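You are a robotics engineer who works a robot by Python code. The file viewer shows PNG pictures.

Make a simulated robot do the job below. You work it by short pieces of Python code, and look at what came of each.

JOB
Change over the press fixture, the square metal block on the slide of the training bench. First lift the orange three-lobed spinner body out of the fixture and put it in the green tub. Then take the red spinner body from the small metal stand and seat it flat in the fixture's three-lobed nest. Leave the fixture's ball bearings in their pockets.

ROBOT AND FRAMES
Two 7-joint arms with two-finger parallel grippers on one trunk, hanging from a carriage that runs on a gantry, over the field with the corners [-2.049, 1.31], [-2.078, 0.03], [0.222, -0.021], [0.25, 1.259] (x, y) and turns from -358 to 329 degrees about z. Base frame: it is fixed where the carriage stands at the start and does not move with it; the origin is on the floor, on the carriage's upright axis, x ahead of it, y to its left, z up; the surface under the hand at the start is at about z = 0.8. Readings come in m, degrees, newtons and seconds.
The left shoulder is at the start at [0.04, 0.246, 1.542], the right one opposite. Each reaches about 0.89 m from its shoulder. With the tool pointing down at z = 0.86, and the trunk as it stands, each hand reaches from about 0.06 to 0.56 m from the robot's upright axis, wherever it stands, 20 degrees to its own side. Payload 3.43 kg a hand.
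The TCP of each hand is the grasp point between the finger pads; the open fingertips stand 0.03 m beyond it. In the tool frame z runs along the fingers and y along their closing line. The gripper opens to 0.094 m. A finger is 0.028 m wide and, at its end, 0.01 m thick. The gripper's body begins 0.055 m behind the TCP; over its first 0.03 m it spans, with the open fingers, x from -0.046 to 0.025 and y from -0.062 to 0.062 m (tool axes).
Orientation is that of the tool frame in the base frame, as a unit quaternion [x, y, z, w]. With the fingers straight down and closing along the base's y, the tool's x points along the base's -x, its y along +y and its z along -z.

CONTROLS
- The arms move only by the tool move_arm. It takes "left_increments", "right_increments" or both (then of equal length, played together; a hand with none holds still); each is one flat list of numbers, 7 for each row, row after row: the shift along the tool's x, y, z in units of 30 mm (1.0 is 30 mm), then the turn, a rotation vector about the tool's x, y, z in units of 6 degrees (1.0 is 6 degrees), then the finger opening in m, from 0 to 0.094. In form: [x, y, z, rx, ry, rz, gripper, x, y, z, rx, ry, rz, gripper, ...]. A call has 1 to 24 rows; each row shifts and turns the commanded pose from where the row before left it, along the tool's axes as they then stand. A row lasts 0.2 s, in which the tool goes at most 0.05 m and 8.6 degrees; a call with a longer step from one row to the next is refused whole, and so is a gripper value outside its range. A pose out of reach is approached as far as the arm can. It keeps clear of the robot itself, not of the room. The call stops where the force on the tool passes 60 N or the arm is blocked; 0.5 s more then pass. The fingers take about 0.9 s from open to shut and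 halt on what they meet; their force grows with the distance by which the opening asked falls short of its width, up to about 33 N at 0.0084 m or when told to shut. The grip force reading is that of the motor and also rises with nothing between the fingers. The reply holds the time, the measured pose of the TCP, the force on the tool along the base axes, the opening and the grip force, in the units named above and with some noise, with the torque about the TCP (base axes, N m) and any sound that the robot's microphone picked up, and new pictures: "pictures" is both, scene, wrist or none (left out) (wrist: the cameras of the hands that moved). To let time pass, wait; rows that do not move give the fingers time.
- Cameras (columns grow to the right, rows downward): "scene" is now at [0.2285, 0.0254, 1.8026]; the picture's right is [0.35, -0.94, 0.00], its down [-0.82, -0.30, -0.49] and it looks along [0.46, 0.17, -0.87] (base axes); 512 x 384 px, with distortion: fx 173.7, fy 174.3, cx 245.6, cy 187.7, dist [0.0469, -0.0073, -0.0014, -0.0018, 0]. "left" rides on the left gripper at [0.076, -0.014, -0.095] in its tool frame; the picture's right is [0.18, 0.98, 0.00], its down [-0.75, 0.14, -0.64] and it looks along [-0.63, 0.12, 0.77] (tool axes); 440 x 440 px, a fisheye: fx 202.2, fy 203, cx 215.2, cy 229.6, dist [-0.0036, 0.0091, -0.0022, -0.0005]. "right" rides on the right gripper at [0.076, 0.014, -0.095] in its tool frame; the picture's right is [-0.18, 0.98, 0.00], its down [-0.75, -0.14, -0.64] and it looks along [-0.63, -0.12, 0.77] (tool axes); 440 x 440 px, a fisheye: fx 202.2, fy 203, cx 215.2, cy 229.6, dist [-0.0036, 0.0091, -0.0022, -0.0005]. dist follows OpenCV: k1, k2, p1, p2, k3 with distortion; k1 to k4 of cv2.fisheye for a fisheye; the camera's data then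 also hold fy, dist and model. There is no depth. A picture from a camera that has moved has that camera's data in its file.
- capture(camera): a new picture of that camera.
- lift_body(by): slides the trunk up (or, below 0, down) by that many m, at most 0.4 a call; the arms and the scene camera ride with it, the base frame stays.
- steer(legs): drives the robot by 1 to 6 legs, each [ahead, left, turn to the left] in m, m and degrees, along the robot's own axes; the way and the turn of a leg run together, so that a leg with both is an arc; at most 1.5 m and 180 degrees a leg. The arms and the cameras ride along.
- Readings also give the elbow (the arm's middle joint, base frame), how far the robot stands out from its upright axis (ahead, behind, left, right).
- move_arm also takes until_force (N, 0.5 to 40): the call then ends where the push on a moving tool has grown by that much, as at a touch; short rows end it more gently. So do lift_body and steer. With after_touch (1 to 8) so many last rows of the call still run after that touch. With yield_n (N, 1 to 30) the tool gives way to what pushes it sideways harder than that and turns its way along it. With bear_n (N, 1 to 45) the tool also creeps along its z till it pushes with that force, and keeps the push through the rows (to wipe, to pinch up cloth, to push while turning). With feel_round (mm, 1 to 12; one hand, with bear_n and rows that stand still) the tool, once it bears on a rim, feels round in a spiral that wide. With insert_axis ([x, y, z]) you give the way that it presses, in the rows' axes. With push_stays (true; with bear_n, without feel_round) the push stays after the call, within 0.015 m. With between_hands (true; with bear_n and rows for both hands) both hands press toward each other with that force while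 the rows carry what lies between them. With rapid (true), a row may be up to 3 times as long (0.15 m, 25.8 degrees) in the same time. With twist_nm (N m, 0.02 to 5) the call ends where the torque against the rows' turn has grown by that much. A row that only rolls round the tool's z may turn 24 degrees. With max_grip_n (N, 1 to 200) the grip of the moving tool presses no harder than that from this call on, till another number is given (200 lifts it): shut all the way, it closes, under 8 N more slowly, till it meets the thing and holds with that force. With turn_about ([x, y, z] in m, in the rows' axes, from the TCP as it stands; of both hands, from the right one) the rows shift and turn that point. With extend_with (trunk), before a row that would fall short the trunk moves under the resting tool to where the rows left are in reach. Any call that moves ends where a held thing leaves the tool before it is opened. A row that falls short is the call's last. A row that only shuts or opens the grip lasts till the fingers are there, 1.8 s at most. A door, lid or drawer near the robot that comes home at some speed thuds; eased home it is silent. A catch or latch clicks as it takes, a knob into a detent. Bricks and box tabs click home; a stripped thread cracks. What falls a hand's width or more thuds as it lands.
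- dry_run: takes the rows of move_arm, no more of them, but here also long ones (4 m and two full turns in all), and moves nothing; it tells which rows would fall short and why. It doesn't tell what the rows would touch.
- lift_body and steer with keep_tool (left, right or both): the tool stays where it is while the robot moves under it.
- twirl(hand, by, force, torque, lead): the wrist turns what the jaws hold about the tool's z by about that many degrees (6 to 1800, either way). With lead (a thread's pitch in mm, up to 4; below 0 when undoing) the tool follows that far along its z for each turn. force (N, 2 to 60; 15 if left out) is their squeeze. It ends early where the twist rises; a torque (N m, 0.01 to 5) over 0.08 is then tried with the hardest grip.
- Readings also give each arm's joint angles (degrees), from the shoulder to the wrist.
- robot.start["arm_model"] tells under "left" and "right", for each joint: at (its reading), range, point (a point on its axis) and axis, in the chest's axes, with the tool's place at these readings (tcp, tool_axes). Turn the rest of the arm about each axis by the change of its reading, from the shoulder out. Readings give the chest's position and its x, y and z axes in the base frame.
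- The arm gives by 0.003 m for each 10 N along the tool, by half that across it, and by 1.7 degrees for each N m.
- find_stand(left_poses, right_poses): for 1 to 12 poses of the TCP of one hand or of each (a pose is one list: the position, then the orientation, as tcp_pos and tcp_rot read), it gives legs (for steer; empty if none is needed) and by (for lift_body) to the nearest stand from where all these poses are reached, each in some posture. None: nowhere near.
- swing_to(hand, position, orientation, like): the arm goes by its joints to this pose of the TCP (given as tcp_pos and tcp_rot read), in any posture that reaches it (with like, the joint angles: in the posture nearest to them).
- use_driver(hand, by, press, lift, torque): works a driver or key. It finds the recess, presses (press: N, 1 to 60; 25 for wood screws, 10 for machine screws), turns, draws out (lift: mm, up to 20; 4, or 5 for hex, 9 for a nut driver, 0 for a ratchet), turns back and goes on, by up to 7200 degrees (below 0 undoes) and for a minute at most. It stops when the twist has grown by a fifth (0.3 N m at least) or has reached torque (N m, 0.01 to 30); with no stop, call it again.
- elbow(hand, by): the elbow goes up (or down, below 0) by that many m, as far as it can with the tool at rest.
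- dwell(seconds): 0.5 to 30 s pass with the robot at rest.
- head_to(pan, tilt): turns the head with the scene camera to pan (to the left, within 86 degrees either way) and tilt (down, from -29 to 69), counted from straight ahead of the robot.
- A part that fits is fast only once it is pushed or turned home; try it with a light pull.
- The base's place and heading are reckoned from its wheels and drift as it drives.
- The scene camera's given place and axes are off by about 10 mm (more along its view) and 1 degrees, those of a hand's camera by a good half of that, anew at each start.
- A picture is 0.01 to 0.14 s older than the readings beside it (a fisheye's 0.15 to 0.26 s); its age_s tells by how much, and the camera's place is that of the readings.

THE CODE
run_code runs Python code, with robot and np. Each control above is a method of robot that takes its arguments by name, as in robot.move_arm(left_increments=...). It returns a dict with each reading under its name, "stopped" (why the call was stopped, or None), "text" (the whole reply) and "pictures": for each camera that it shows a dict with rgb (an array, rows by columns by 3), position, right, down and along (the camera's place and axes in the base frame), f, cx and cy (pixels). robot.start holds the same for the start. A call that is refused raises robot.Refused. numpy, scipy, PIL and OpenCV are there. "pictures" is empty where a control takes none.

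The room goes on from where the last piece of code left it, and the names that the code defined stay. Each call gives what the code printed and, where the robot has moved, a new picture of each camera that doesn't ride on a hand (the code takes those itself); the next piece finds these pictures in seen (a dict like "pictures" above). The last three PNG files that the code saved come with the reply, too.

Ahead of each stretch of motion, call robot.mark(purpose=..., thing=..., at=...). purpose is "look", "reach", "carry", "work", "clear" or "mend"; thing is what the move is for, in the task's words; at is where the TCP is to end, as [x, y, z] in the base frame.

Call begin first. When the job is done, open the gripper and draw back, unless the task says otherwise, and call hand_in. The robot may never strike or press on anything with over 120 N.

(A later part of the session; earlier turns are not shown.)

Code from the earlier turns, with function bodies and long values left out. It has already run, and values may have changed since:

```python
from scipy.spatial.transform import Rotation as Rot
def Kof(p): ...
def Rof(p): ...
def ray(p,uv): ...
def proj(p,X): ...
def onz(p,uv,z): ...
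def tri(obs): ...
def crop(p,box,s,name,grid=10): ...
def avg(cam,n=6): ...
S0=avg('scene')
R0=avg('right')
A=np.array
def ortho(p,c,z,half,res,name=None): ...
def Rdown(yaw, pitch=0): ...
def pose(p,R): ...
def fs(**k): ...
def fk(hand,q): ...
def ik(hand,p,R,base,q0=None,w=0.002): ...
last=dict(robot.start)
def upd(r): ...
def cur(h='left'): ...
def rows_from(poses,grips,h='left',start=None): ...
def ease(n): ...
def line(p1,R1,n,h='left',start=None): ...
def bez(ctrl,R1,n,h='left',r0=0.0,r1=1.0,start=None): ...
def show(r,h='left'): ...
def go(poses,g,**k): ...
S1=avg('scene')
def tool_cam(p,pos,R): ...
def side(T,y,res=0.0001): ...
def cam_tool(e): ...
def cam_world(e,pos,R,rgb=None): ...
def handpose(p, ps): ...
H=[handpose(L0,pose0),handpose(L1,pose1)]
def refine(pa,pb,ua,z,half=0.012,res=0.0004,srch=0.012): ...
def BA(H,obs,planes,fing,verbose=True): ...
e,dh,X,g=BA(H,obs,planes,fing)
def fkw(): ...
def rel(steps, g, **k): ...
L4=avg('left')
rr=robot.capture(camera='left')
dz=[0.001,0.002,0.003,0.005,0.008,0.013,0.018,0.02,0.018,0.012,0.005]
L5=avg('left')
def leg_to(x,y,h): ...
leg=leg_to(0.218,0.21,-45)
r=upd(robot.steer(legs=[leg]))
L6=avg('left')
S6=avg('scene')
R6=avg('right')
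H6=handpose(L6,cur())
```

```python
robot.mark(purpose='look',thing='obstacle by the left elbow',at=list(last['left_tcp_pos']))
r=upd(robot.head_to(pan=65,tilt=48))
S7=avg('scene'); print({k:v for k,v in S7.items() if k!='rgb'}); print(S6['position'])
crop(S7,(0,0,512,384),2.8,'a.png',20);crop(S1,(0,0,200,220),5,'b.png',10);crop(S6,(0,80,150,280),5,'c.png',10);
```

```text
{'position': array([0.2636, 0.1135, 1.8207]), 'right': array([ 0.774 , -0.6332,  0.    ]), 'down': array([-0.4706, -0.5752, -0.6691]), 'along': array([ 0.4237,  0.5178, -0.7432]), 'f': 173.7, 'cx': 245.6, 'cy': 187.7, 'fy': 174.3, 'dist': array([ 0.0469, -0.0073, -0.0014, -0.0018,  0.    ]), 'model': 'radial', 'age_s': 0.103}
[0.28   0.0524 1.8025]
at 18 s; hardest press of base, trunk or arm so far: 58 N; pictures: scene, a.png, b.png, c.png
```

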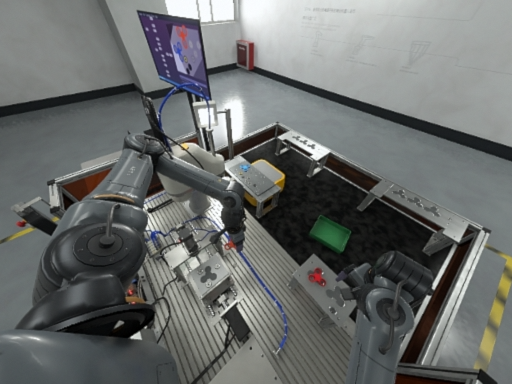

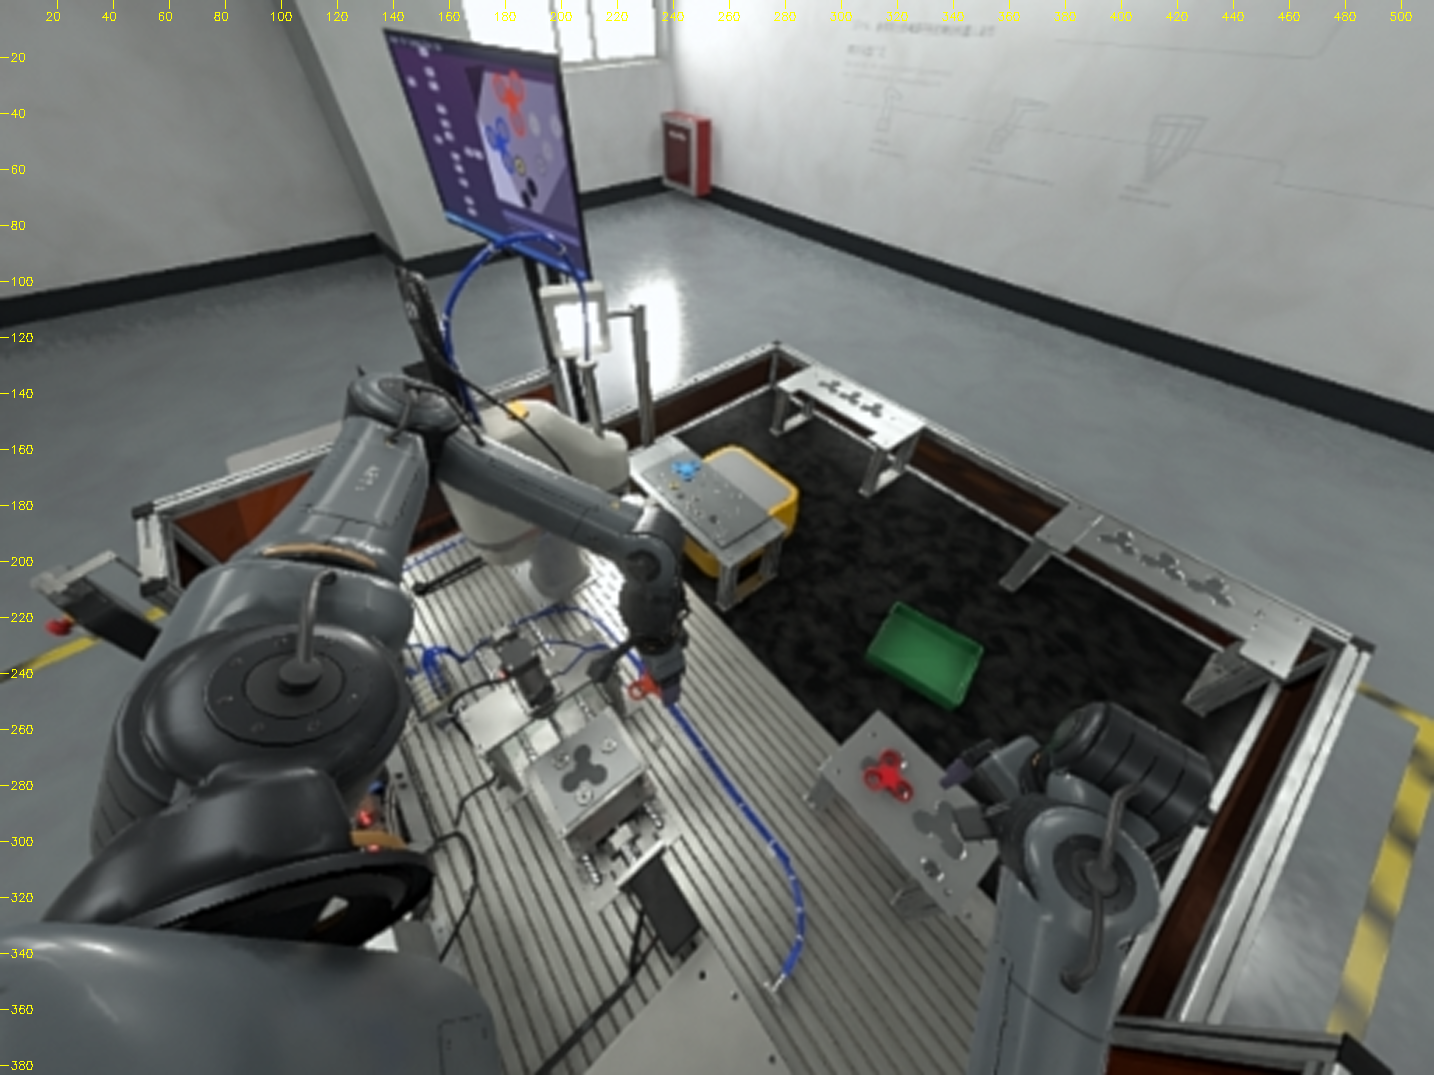

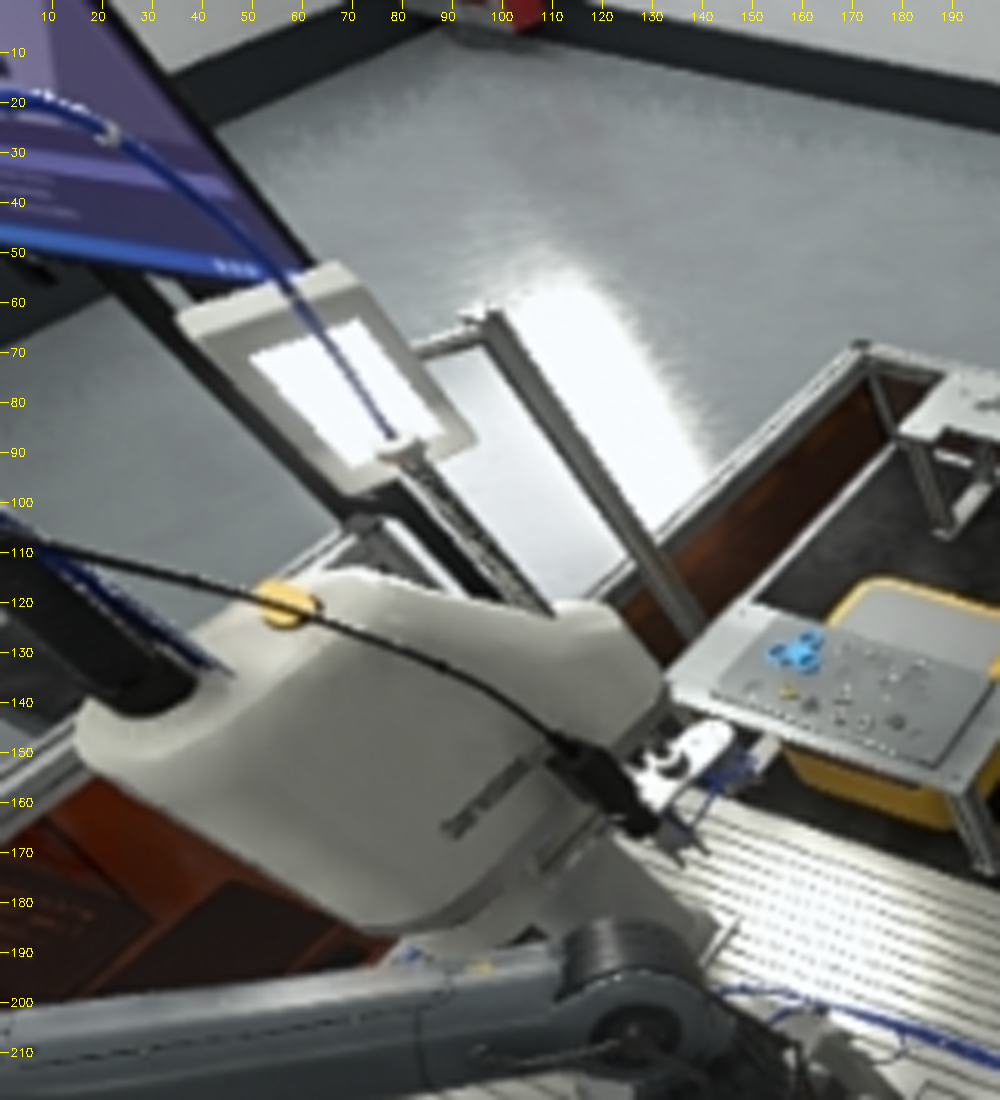

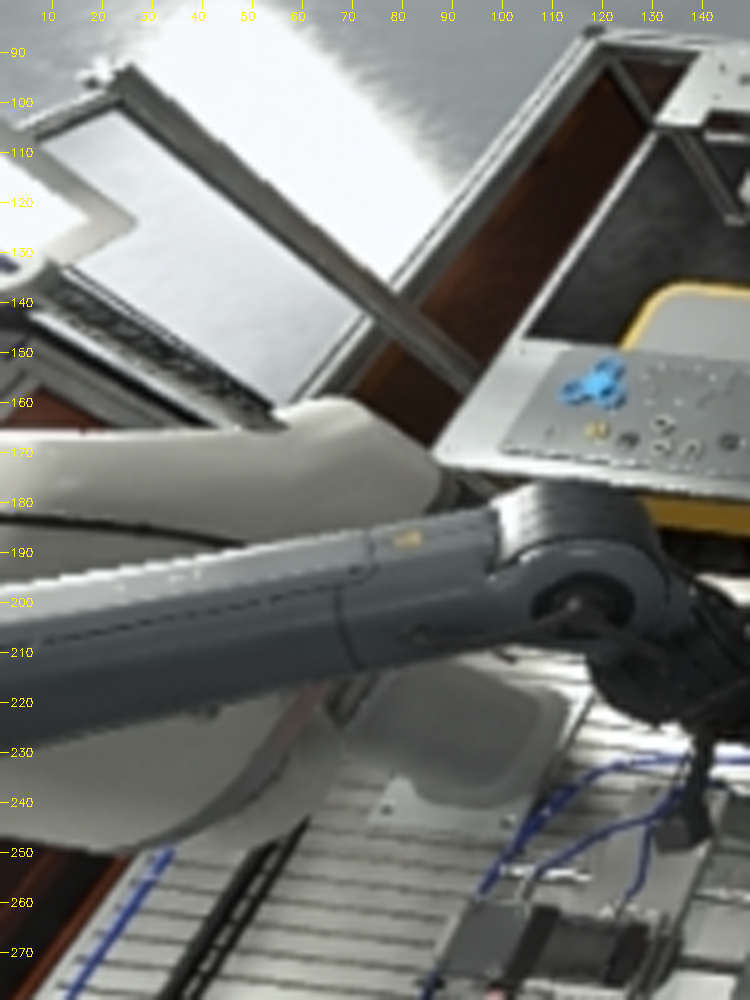

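```python
crop(S7,(110,70,260,230),7,'a.png');crop(S6,(210,140,290,230),12,'b.png');crop(S7,(290,200,370,300),11,'c.png')
for k,o in {'button':[(S1,(57,120.5)),(S7,(184,146.5))],'quill':[(S1,(79.5,88.5)),(S7,(209.3,129.5)),(S6,(3,133))],
'quillroot':[(S1,(106,122)),(S7,(212,155)),(S6,(51,165))],'blue':[(S1,(158.8,130)),(S7,(244.5,167)),(S6,(118.8,156.3))],
'post':[(S1,(97.5,62)),(S7,(227.5,109.3)),(S6,(24.5,93))],'cap':[(S1,(359.3,193.3)),(S6,(337.5,183))],
'colbolt':[(S0,(111.5,195.3)),(S6,(76.7,241.5))],'tie':[(S1,(21.5,26.5)),(S7,(200.5,88.5))]}.items(): print(k,*tri([(p,A(u)) for p,u in o]))
print(proj(S7,last['left_elbow']))
```

```text
button [0.4386 0.691  1.4324] [array([-0.8,  0.2]), array([ 0.5, -0. ])]
quill [0.5624 0.7059 1.454 ] [array([-0.2, -0.1]), array([ 0.6, -0.6]), array([0.3, 1.3])]
quillroot [0.556  0.7075 1.3295] [array([0.2, 0.5]), array([ 0.8, -0.4]), array([-1.1,  0.6])]
blue [0.8647 0.8608 0.9807] [array([ 0.3, -0. ]), array([-0. , -0.1]), array([-0.3,  0.2])]
post [1.0022 1.2221 1.2339] [array([0.3, 0.6]), array([ 0.7, -0.6]), array([-1. ,  0.7])]
cap [ 0.6891 -0.2872  1.1776] [array([-0.,  0.]), array([ 0., -0.])]
colbolt [0.4004 0.947  0.845 ] [array([0., 0.]), array([-0.,  0.])]
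tie [0.5427 0.6829 1.61  ] [array([-0.1,  0. ]), array([ 0.1, -0. ])]
[[145.6444 157.1228]]
at 18 s; hardest press of base, trunk or arm so far: 58 N; pictures: a.png, b.png, c.png
```

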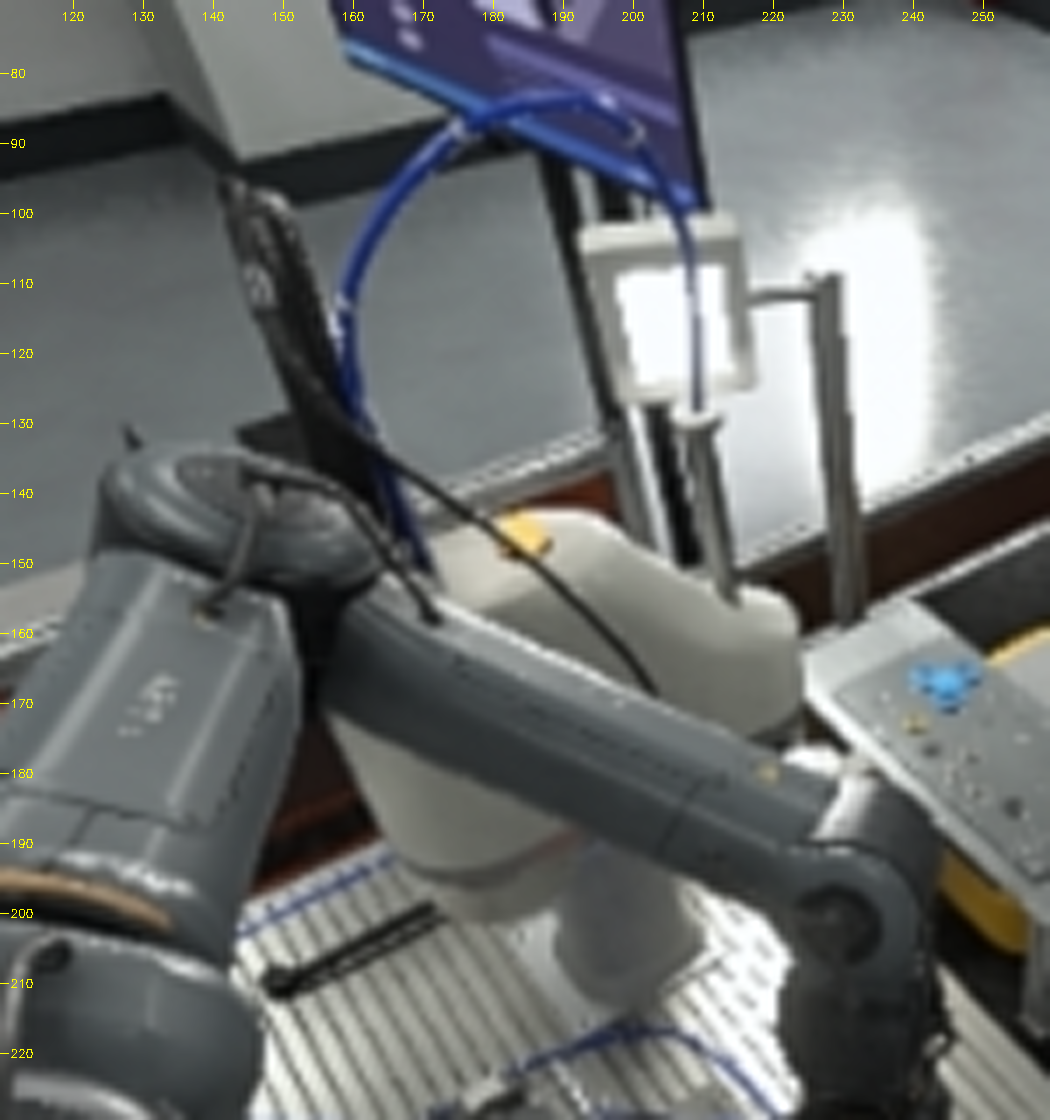

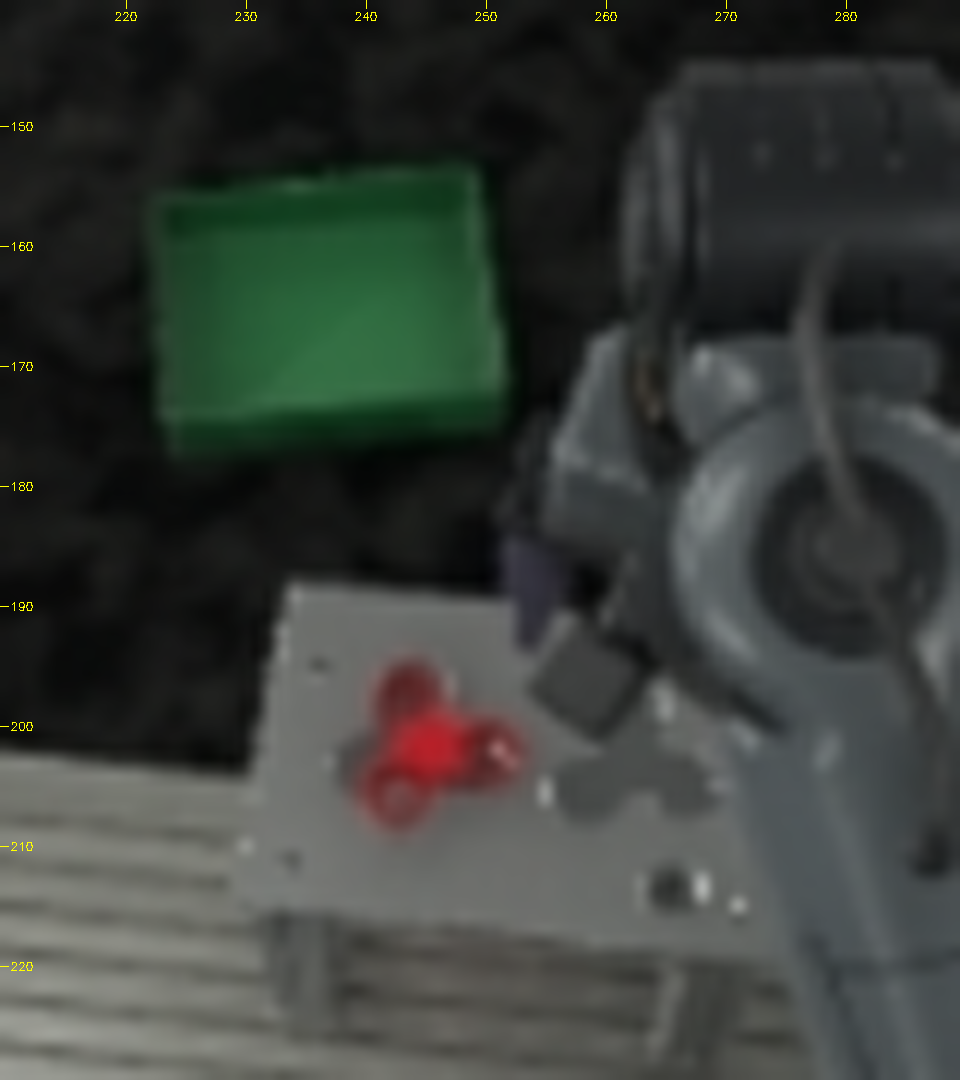

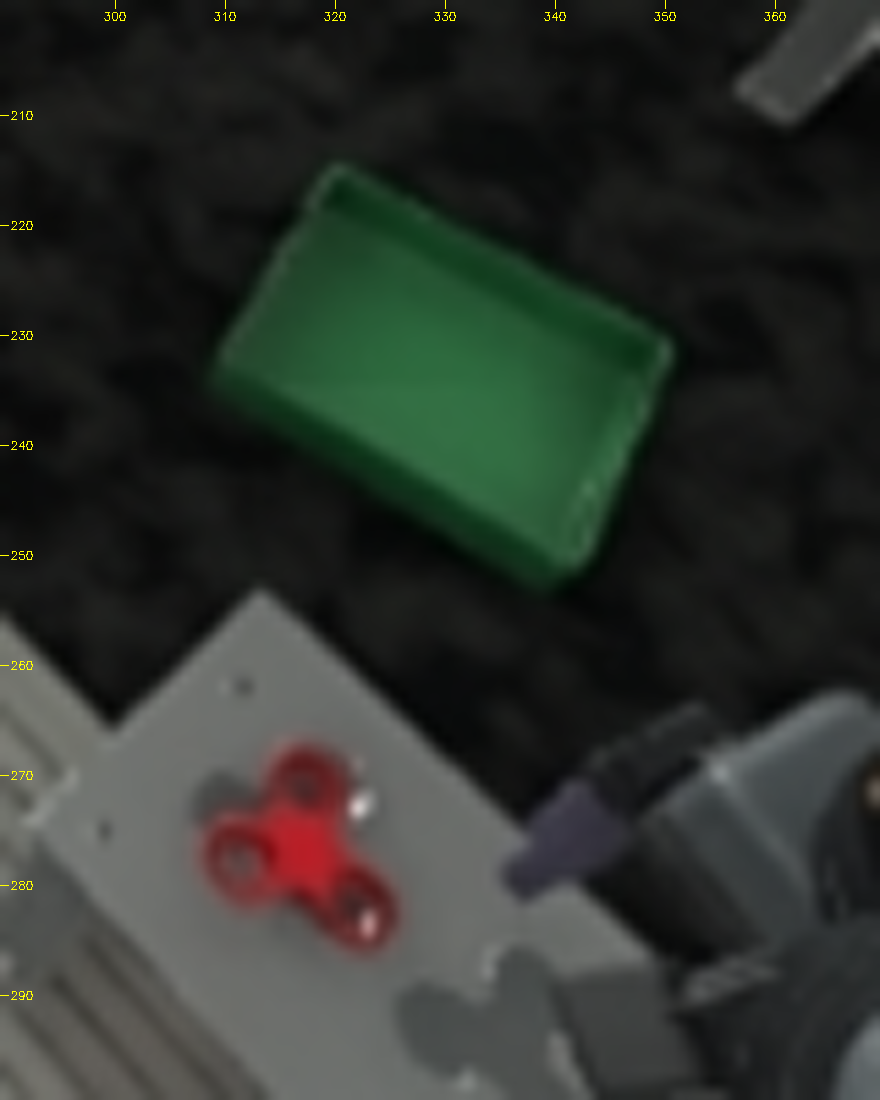

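```python
c6=[(222.3,155.8),(249,153.7),(251.3,171.5),(223.2,174.5)]
c7=[(320.3,214.6),(350.4,231),(342.3,251),(309.2,232.2)]
for z in (0.83,0.85): print(z,onz(S6,c6,z)[:,:2].round(3).tolist(),onz(S7,c7,z)[:,:2].round(3).tolist())
print('bottom',onz(S6,[(224,177.5),(251,175)],0.80))
print('far-right',*tri([(S6,A(c6[1])),(S7,A(c7[1])),(R0,A((256.5,271)))]))
print('near-right',*tri([(S6,A(c6[2])),(S7,A(c7[2])),(R0,A((243.5,243.5)))]))
print('red via scene',onz(S6,[(245.5,201.8)],0.975),onz(S7,[(316.8,277)],0.975))
C6=cam_world(e,*H6,L6['rgb']); print('red via left',onz(C6,[(67,261)],0.972), 'b3',onz(C6,[(213.3,56.8)],0.972))
q=last['left_joint angles']
for s in np.linspace(0,1,6):
    p=A([0.44,0.317,1.106])*(1-s)+A([0.70,0.38,1.106])*s
    o=ik('left',p,Rdown(-11.6+s*30),(0.05,0,1.541,-14),q); q=o[0]; print(o)
for yaw in(-15,0,12):
    print(ik('left',(0.965,0.16,0.838),Rdown(yaw,5),(0.218,0.18,1.39,-45),q))
```

```text
0.83 [[1.06, 0.302], [1.1, 0.115], [0.949, 0.085], [0.905, 0.269]] [[1.063, 0.3], [1.103, 0.114], [0.949, 0.078], [0.899, 0.267]]
0.85 [[1.044, 0.297], [1.083, 0.113], [0.935, 0.084], [0.892, 0.265]] [[1.046, 0.296], [1.086, 0.114], [0.935, 0.078], [0.887, 0.264]]
bottom [[0.9004 0.2663 0.8   ]
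 [0.9402 0.085  0.8   ]]
far-right [1.1075 0.1109 0.8234] [array([ 0.6, -0.2]), array([0.3, 0.4]), array([ 1.7, -0.4])]
near-right [0.9683 0.0758 0.8011] [array([1.4, 0.2]), array([0. , 0.2]), array([ 2.9, -0.2])]
red via scene [[0.6561 0.0928 0.975 ]] [[0.6539 0.091  0.975 ]]
red via left [[0.6473 0.0729 0.972 ]] b3 [[0.3345 0.405  0.972 ]]
(array([ 51.9,  80.8, -83. , 119.5, -65.2, -19.6, 126.3]), np.float64(0.0), np.float64(0.0), [[0.148, 0.229, 1.541], [0.295, 0.532, 1.492], [0.44, 0.317, 1.296]])
(array([ 54.5,  77.1, -81.2, 109.5, -67.6, -15.5, 127.1]), np.float64(0.0), np.float64(0.0), [[0.148, 0.229, 1.541], [0.313, 0.521, 1.483], [0.492, 0.33, 1.296]])
(array([ 57.1,  72.4, -79.9,  98. , -69.9, -12.3, 126.9]), np.float64(0.0), np.float64(0.0), [[0.148, 0.229, 1.541], [0.335, 0.506, 1.474], [0.544, 0.342, 1.296]])
(array([ 60.1,  66.6, -79.3,  84.6, -71.9,  -9.8, 125.7]), np.float64(0.0), np.float64(0.0), [[0.148, 0.229, 1.541], [0.36, 0.484, 1.465], [0.596, 0.355, 1.296]])
(array([ 63.7,  59.4, -79.7,  68.3, -73.4,  -7.5, 123. ]), np.float64(0.0), np.float64(0.0), [[0.148, 0.229, 1.541], [0.391, 0.453, 1.458], [0.648, 0.367, 1.296]])
(array([ 68.5,  49.1, -82.6,  45.7, -73.8,  -3.6, 117.6]), np.float64(0.0), np.float64(0.0), [[0.148, 0.229, 1.541], [0.428, 0.402, 1.455], [0.7, 0.38, 1.296]])
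(array([ 58.5,  38.8, -86.6,  31.1, -55.9,  -0.4, 112. ]), np.float64(0.0), np.float64(0.0), [[0.42, 0.326, 1.39], [0.725, 0.287, 1.243], [0.949, 0.164, 1.027]])
(array([ 57.7,  37.5, -82.6,  28.7, -57.6,  -3.8, 124.1]), np.float64(0.0), np.float64(0.0), [[0.42, 0.326, 1.39], [0.722, 0.281, 1.24], [0.948, 0.16, 1.027]])
(array([ 57.4,  36. , -79.5,  25.7, -58.8,  -6.1, 133.4]), np.float64(0.0), np.float64(0.0), [[0.42, 0.326, 1.39], [0.72, 0.273, 1.237], [0.949, 0.157, 1.027]])
at 18 s; hardest press of base, trunk or arm so far: 58 N; pictures: none, as the robot has not moved
```

```python
robot.mark(purpose='mend',thing='left elbow away from the cable conduit',at=[0.43,0.317,1.106])
r=upd(robot.steer(legs=[leg_to(0.04,0.0,-15)])); show(r)
assert r['stopped'] is None
def body2world(b,p): return Rot.from_euler('z',b[2],degrees=True).apply(p)+A([b[0],b[1],0])
def world2body(b,p): return Rot.from_euler('z',-b[2],degrees=True).apply(A(p)-A([b[0],b[1],0]))
Bt=(0.218,0.19,-45); b=last['robot x, y, heading']
pt=body2world(b,world2body(Bt,(0.97,0.175,1.11))); print(pt)
ps=bez([(0.56,0.30,1.11),pt],Rdown(-12+45+b[2]),13)
print(robot.dry_run(left_increments=rows_from(ps,[0.0]*13))['text'])
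S8=avg('scene',3); crop(S8,(90,60,330,280),5,'a.png');
```

```text
stopped None t 19.4 pos [0.432, 0.3105, 1.1057] ypr [-12.4   -0.46   0.05] F [-0.5, 0.6, -0.5] T [0.0, 0.05, -0.01] w 0.0698 gf 18.6
  q [51.5, 81.5, -83.3, 120.1, -64.3, -20.2, 126.4] elbow [0.2932, 0.5291, 1.4937] base [0.0416, -0.0018, -15.0] chest [0.0395, -0.0006, 1.542]
[0.7004 0.3612 1.11  ]
every row is in reach
at 19 s; hardest press of base, trunk or arm so far: 58 N; pictures: scene, a.png
```

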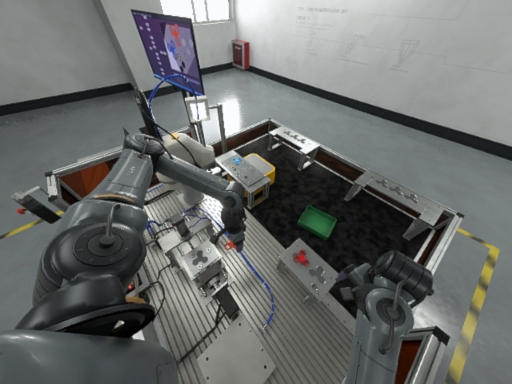

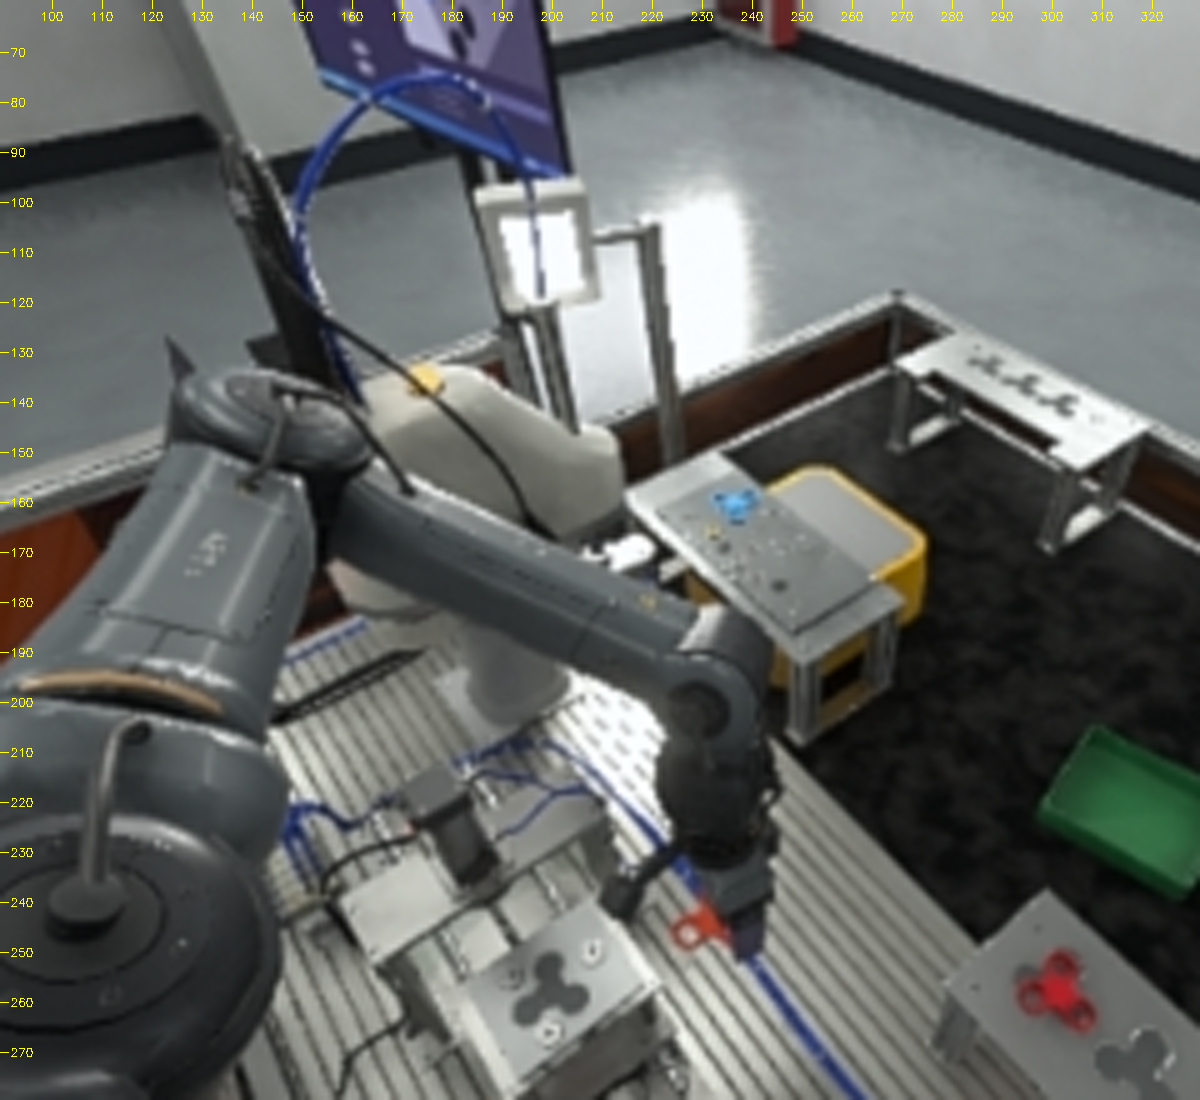

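```python
robot.mark(purpose='carry',thing='orange spinner body',at=[0.98,0.175,0.84])
r=go(ps,0.0)
b=last['robot x, y, heading']; leg=leg_to(*Bt)
pts={k:world2body(b,last[k]) for k in('left_elbow','left_tcp_pos','right_tcp_pos','right_elbow')}; pts['lsh']=A([0.04,0.246,1.54])
for s in np.linspace(0,1,6):
    th=np.radians(leg[2])*s; d=Rot.from_euler('z',np.radians(b[2])+th/2).apply([leg[0]*s,leg[1]*s,0])*np.sinc(th/2/np.pi)
    bb=(b[0]+d[0],b[1]+d[1],b[2]+leg[2]*s); print(np.round(bb,3),{k:body2world(bb,v).round(2).tolist() for k,v in pts.items()})
L8=avg('left'); H8=handpose(L8,cur()); crop(L8,(0,0,440,440),2.2,'a.png',20);
```

```text
stopped None t 22.5 pos [0.6988, 0.3606, 1.1086] ypr [17.83 -0.04  0.23] F [0.7, -0.2, 0.9] T [0.04, -0.01, 0.02] w 0.0698 gf 18.1
  q [68.0, 48.3, -80.3, 45.0, -74.9, -5.5, 117.7] elbow [0.428, 0.3891, 1.4532] base [0.0416, -0.0021, -15.0] chest [0.0395, -0.0009, 1.5415]
[  0.042  -0.002 -15.   ] {'left_elbow': [0.43, 0.39, 1.45], 'left_tcp_pos': [0.7, 0.36, 1.11], 'right_tcp_pos': [0.57, -0.1, 1.23], 'right_elbow': [0.24, -0.2, 1.29], 'lsh': [0.14, 0.23, 1.54]}
[  0.068   0.043 -21.   ] {'left_elbow': [0.49, 0.39, 1.45], 'left_tcp_pos': [0.76, 0.34, 1.11], 'right_tcp_pos': [0.58, -0.1, 1.23], 'right_elbow': [0.25, -0.17, 1.29], 'lsh': [0.19, 0.26, 1.54]}
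[  0.1     0.086 -27.   ] {'left_elbow': [0.56, 0.39, 1.45], 'left_tcp_pos': [0.82, 0.3, 1.11], 'right_tcp_pos': [0.59, -0.11, 1.23], 'right_elbow': [0.26, -0.15, 1.29], 'lsh': [0.25, 0.29, 1.54]}
[  0.135   0.125 -33.   ] {'left_elbow': [0.62, 0.38, 1.45], 'left_tcp_pos': [0.87, 0.27, 1.11], 'right_tcp_pos': [0.61, -0.13, 1.23], 'right_elbow': [0.27, -0.12, 1.29], 'lsh': [0.3, 0.31, 1.54]}
[  0.175   0.159 -39.   ] {'left_elbow': [0.69, 0.36, 1.45], 'left_tcp_pos': [0.92, 0.22, 1.11], 'right_tcp_pos': [0.62, -0.14, 1.23], 'right_elbow': [0.28, -0.1, 1.29], 'lsh': [0.36, 0.33, 1.54]}
[  0.218   0.19  -45.   ] {'left_elbow': [0.75, 0.34, 1.45], 'left_tcp_pos': [0.97, 0.18, 1.11], 'right_tcp_pos': [0.63, -0.15, 1.23], 'right_elbow': [0.29, -0.08, 1.29], 'lsh': [0.42, 0.34, 1.54]}
at 22 s; hardest press of base, trunk or arm so far: 58 N; pictures: scene, a.png
```

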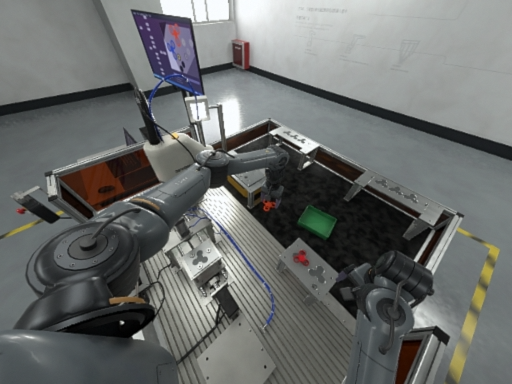

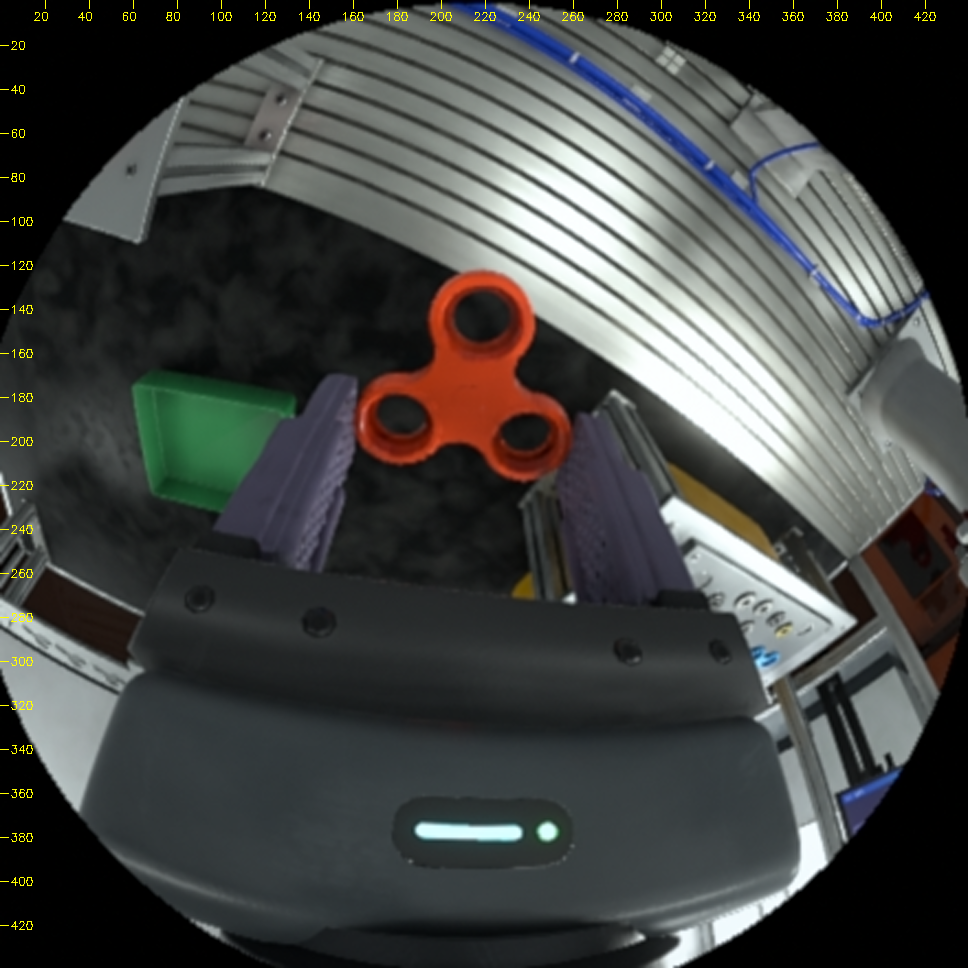

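```python
r=upd(robot.steer(legs=[leg])); show(r); print(last['right_tcp_pos'],last['right_elbow'])
L9=avg('left'); H9=handpose(L9,cur()); R9=avg('right',3)
crop(L9,(0,0,440,440),2.5,'a.png',20);crop(R9,(0,0,440,440),2,'b.png',20);crop(L8,(40,150,150,250),8,'c.png');
```

```text
stopped None t 24.6 pos [0.9679, 0.1653, 1.1084] ypr [-12.52  -0.1    0.13] F [-0.1, 0.3, -0.2] T [-0.02, 0.02, 0.0] w 0.0698 gf 17.6
  q [68.0, 48.3, -80.2, 45.0, -74.9, -5.5, 117.8] elbow [0.7476, 0.3292, 1.455] base [0.2161, 0.1871, -45.5] chest [0.2143, 0.1874, 1.5415]
[0.6199, -0.1625, 1.2272] [0.2897, -0.0863, 1.2945]
at 25 s; hardest press of base, trunk or arm so far: 58 N; pictures: scene, a.png, b.png, c.png
```

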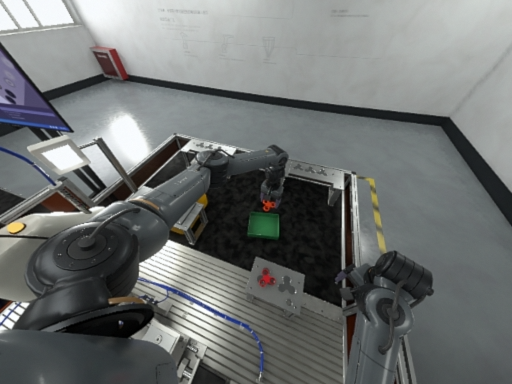

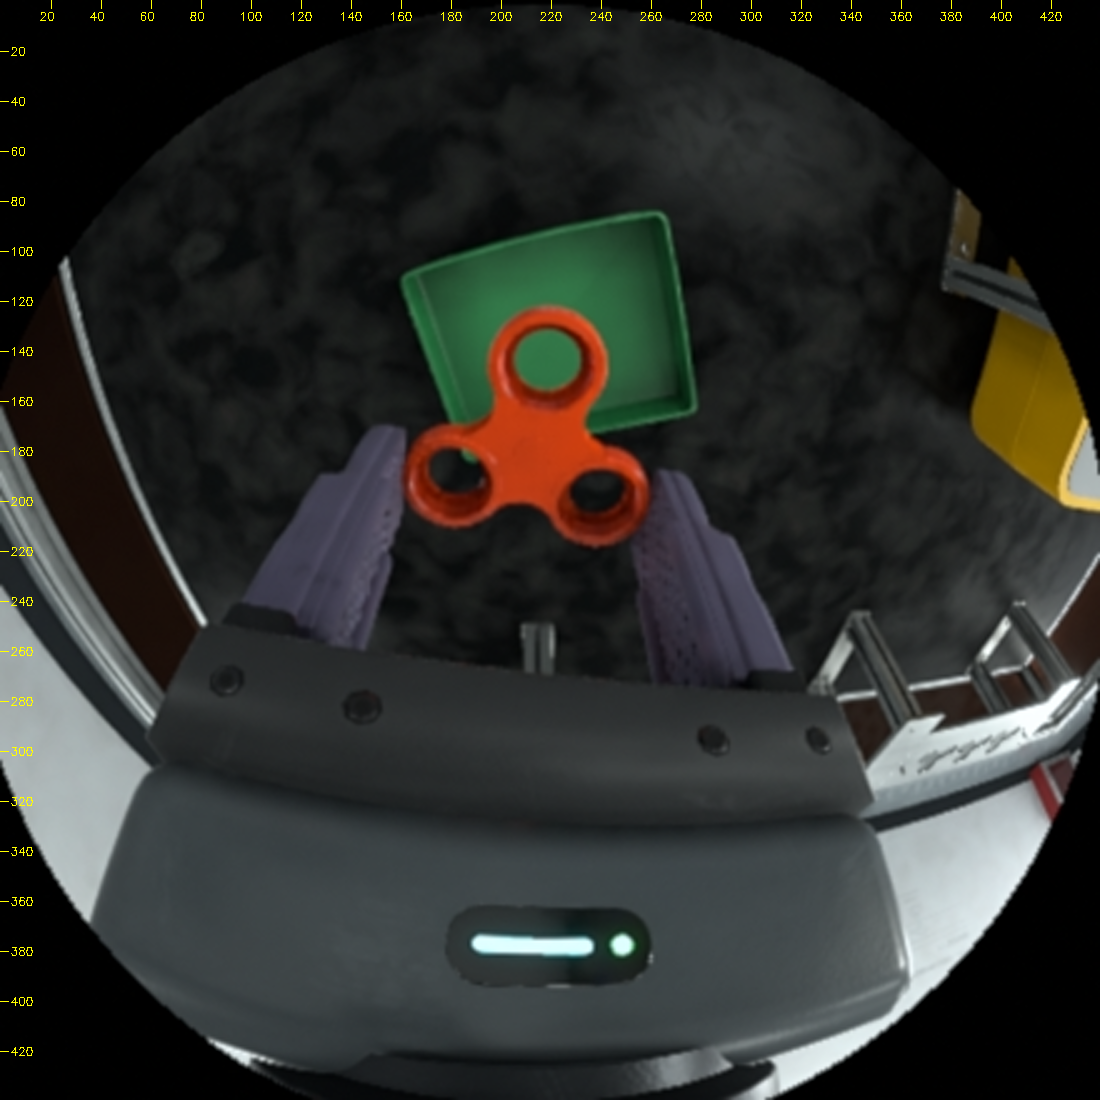

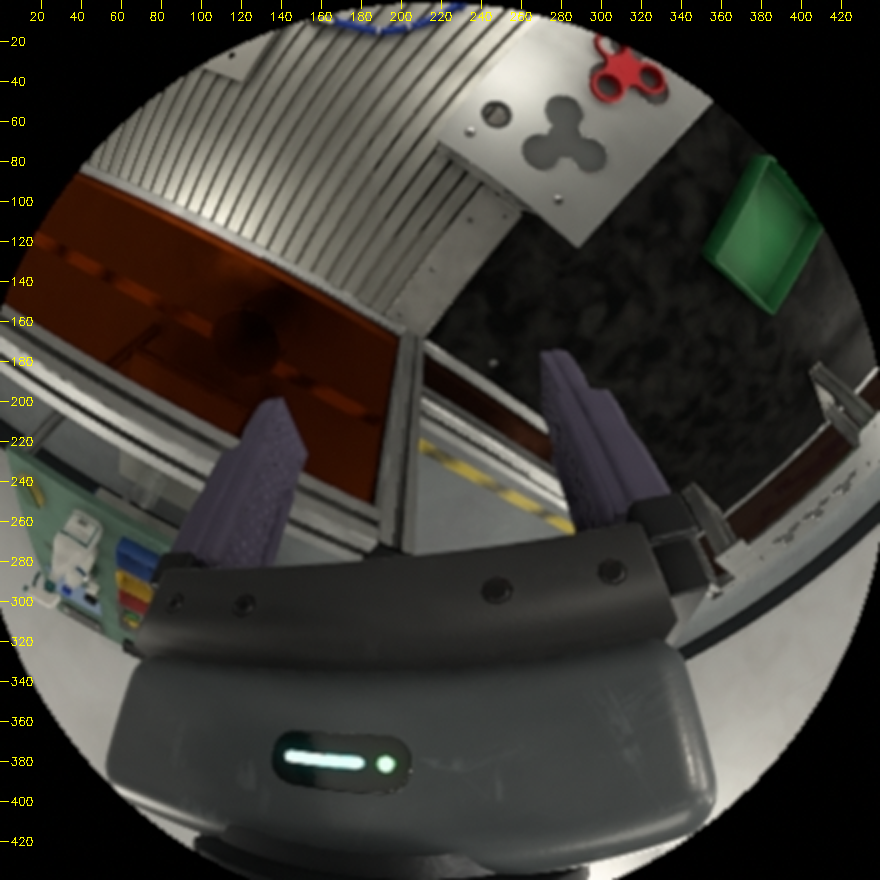

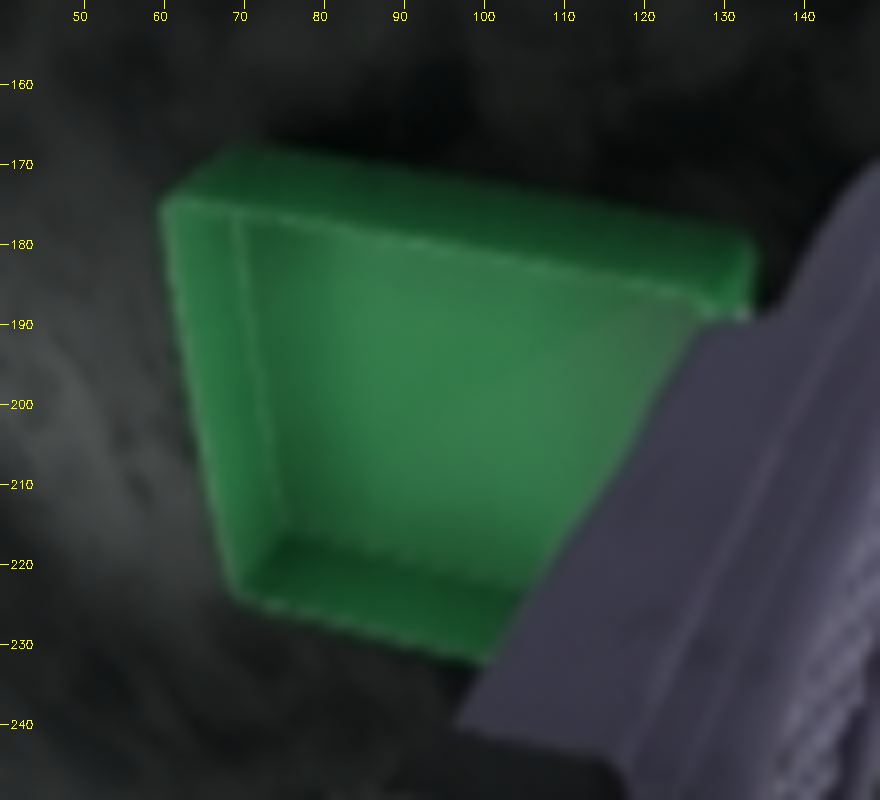

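```python
C8=cam_world(e,*H8,L8['rgb']);C9=cam_world(e,*H9,L9['rgb'])
for k,a,b_ in [('nr',(60.3,175),(160.3,110.3)),('nl',(132.8,188.3),(266,84.5)),('fr',(68.6,223.8),(186,184.5))]: print(k,*tri([(C8,A(a)),(C9,A(b_))]))
print(onz(C9,[(160.3,110.3),(266,84.5),(278,164.5),(186,184.5)],0.845))
for z in (0.79,0.8,0.81): print(z,onz(C8,[(68.5,167.5),(133.5,179),(75,216.5)],z)[:,:2].round(3).tolist())
print('guard foot',onz(R9,[(45,85),(120,122),(198,166)],0.80)); print('guard top',onz(R9,[(10,160),(100,215),(185,252)],1.14))
q=last['left_joint angles']; b=last['robot x, y, heading']
for dzz in(0.13,0.16,0.19):
  for pit in (0,4): print(dzz,pit,ik('left',(0.975,0.178,0.838),Rdown(-8,pit),(b[0],b[1],1.5415-dzz,b[2]),q))
print(ik('left',(0.66,0.074,1.0),Rdown(-29,0),(b[0],b[1],1.5415-.17,b[2]),q))
print(ik('left',(0.66,0.074,1.07),Rdown(-29,0),(b[0],b[1],1.5415-.17,b[2]),q))
```

```text
nr [0.9297 0.0764 0.8379] [array([-0.1, -0.1]), array([0.2, 0.1])]
nl [0.8912 0.2638 0.8299] [array([-1. , -1.3]), array([1.8, 1.1])]
fr [1.0842 0.1061 0.8361] [array([0.1, 0.2]), array([-0.3, -0.1])]
[[0.9288 0.0778 0.845 ]
 [0.8896 0.2569 0.845 ]
 [1.0399 0.2894 0.845 ]
 [1.0799 0.1082 0.845 ]]
0.79 [[0.936, 0.07], [0.896, 0.255], [1.096, 0.102]]
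0.8 [[0.929, 0.076], [0.89, 0.257], [1.085, 0.108]]
0.81 [[0.921, 0.082], [0.883, 0.258], [1.074, 0.113]]
guard foot [[ 0.1073 -0.2827  0.8   ]
 [ 0.4054 -0.2928  0.8   ]
 [ 0.6555 -0.2975  0.8   ]]
guard top [[ 0.3678 -0.2762  1.14  ]
 [ 0.5313 -0.2834  1.14  ]
 [ 0.6509 -0.2769  1.14  ]]
0.13 0 (array([  61.4,   27.2, -140.9,   15.3,  -31.5,   42.6,  153.3]), np.float64(0.0001), np.float64(0.0), [[0.42, 0.331, 1.412], [0.701, 0.241, 1.242], [0.975, 0.178, 1.028]])
0.13 4 (array([  60.6,   29.9, -117.8,   17. ,  -44.9,   25.4,  133.6]), np.float64(0.0001), np.float64(0.0), [[0.42, 0.331, 1.412], [0.706, 0.247, 1.248], [0.962, 0.18, 1.028]])
0.16 0 (array([  64.6,   30.9, -120.5,   18.4,  -50.3,   29.9,  132.2]), np.float64(0.0001), np.float64(0.0), [[0.42, 0.331, 1.382], [0.716, 0.246, 1.237], [0.975, 0.178, 1.028]])
0.16 4 (array([ 59.4,  37. , -85.5,  23.6, -58.4,   1.5, 114. ]), np.float64(0.0), np.float64(0.0), [[0.42, 0.331, 1.382], [0.723, 0.278, 1.236], [0.962, 0.18, 1.028]])
0.19 0 (array([ 64.3,  35.6, -92.9,  20.4, -63.9,   9. , 114.9]), np.float64(0.0), np.float64(0.0), [[0.42, 0.331, 1.352], [0.727, 0.264, 1.223], [0.975, 0.178, 1.028]])
0.19 4 (array([ 60.2,  43.7, -81.3,  35.8, -62.1,  -4.2, 117.2]), np.float64(0.0), np.float64(0.0), [[0.42, 0.331, 1.352], [0.734, 0.313, 1.223], [0.962, 0.18, 1.028]])
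(array([ 72.8,  51. , -88.5, 116.1, -84. , -14.9, 170.7]), np.float64(0.0), np.float64(0.0), [[0.42, 0.331, 1.372], [0.753, 0.34, 1.302], [0.66, 0.074, 1.19]])
(array([ 88.1,  53.5, -94.6, 121.1, -84. ,  -2.9, 172. ]), np.float64(0.0052), np.float64(2.6), [[0.42, 0.331, 1.372], [0.759, 0.347, 1.362], [0.67, 0.077, 1.258]])
at 25 s; hardest press of base, trunk or arm so far: 58 N; pictures: none, as the robot has not moved
```

```python
robot.mark(purpose='carry',thing='orange spinner body',at=[0.98,0.18,0.84])
r=upd(robot.lift_body(by=-0.13)); show(r); print(last['right_tcp_pos'])
assert r['stopped'] is None
ps=line((0.978,0.18,0.862),Rdown(-6,8),8)
print(ik('left',(0.978,0.18,0.836),Rdown(-6,8),(b[0],b[1],1.4115,b[2]),q))
d=robot.dry_run(left_increments=rows_from(ps+[(A((0.978,0.18,0.833)),Rdown(-6,8))],[0.0]*9))['text']; print(d)
if d.startswith('every row'):
    r=go(ps,0.0)
L10=avg('left'); H10=handpose(L10,cur()); crop(L10,(0,0,440,440),2.5,'a.png',20);
```

```text
stopped None t 26.8 pos [0.9687, 0.1651, 0.9794] ypr [-12.52  -0.1    0.13] F [-0.5, -0.6, 0.2] T [0.0, 0.04, 0.03] w 0.0698 gf 18.3
  q [68.0, 48.3, -80.2, 44.8, -74.9, -5.5, 117.6] elbow [0.7441, 0.3276, 1.3232] base [0.2166, 0.1874, -45.6] chest [0.2151, 0.1877, 1.412]
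[0.6211, -0.1616, 1.0968]
(array([ 56.1,  34.2, -87. ,  19.8, -51. ,   2.1, 116.4]), np.float64(0.0), np.float64(0.0), [[0.42, 0.331, 1.412], [0.711, 0.27, 1.247], [0.952, 0.183, 1.024]])
every row is in reach
stopped None t 28.8 pos [0.9771, 0.1814, 0.8618] ypr [-5.74 -8.16 -0.17] F [0.3, -0.1, -0.6] T [-0.01, -0.05, -0.01] w 0.0698 gf 18.0
  q [55.4, 42.3, -79.2, 34.1, -54.5, -6.6, 117.8] elbow [0.7247, 0.3119, 1.2638] base [0.2166, 0.1874, -45.6] chest [0.215, 0.1879, 1.4119]
at 29 s; hardest press of base, trunk or arm so far: 58 N; pictures: scene, a.png
```

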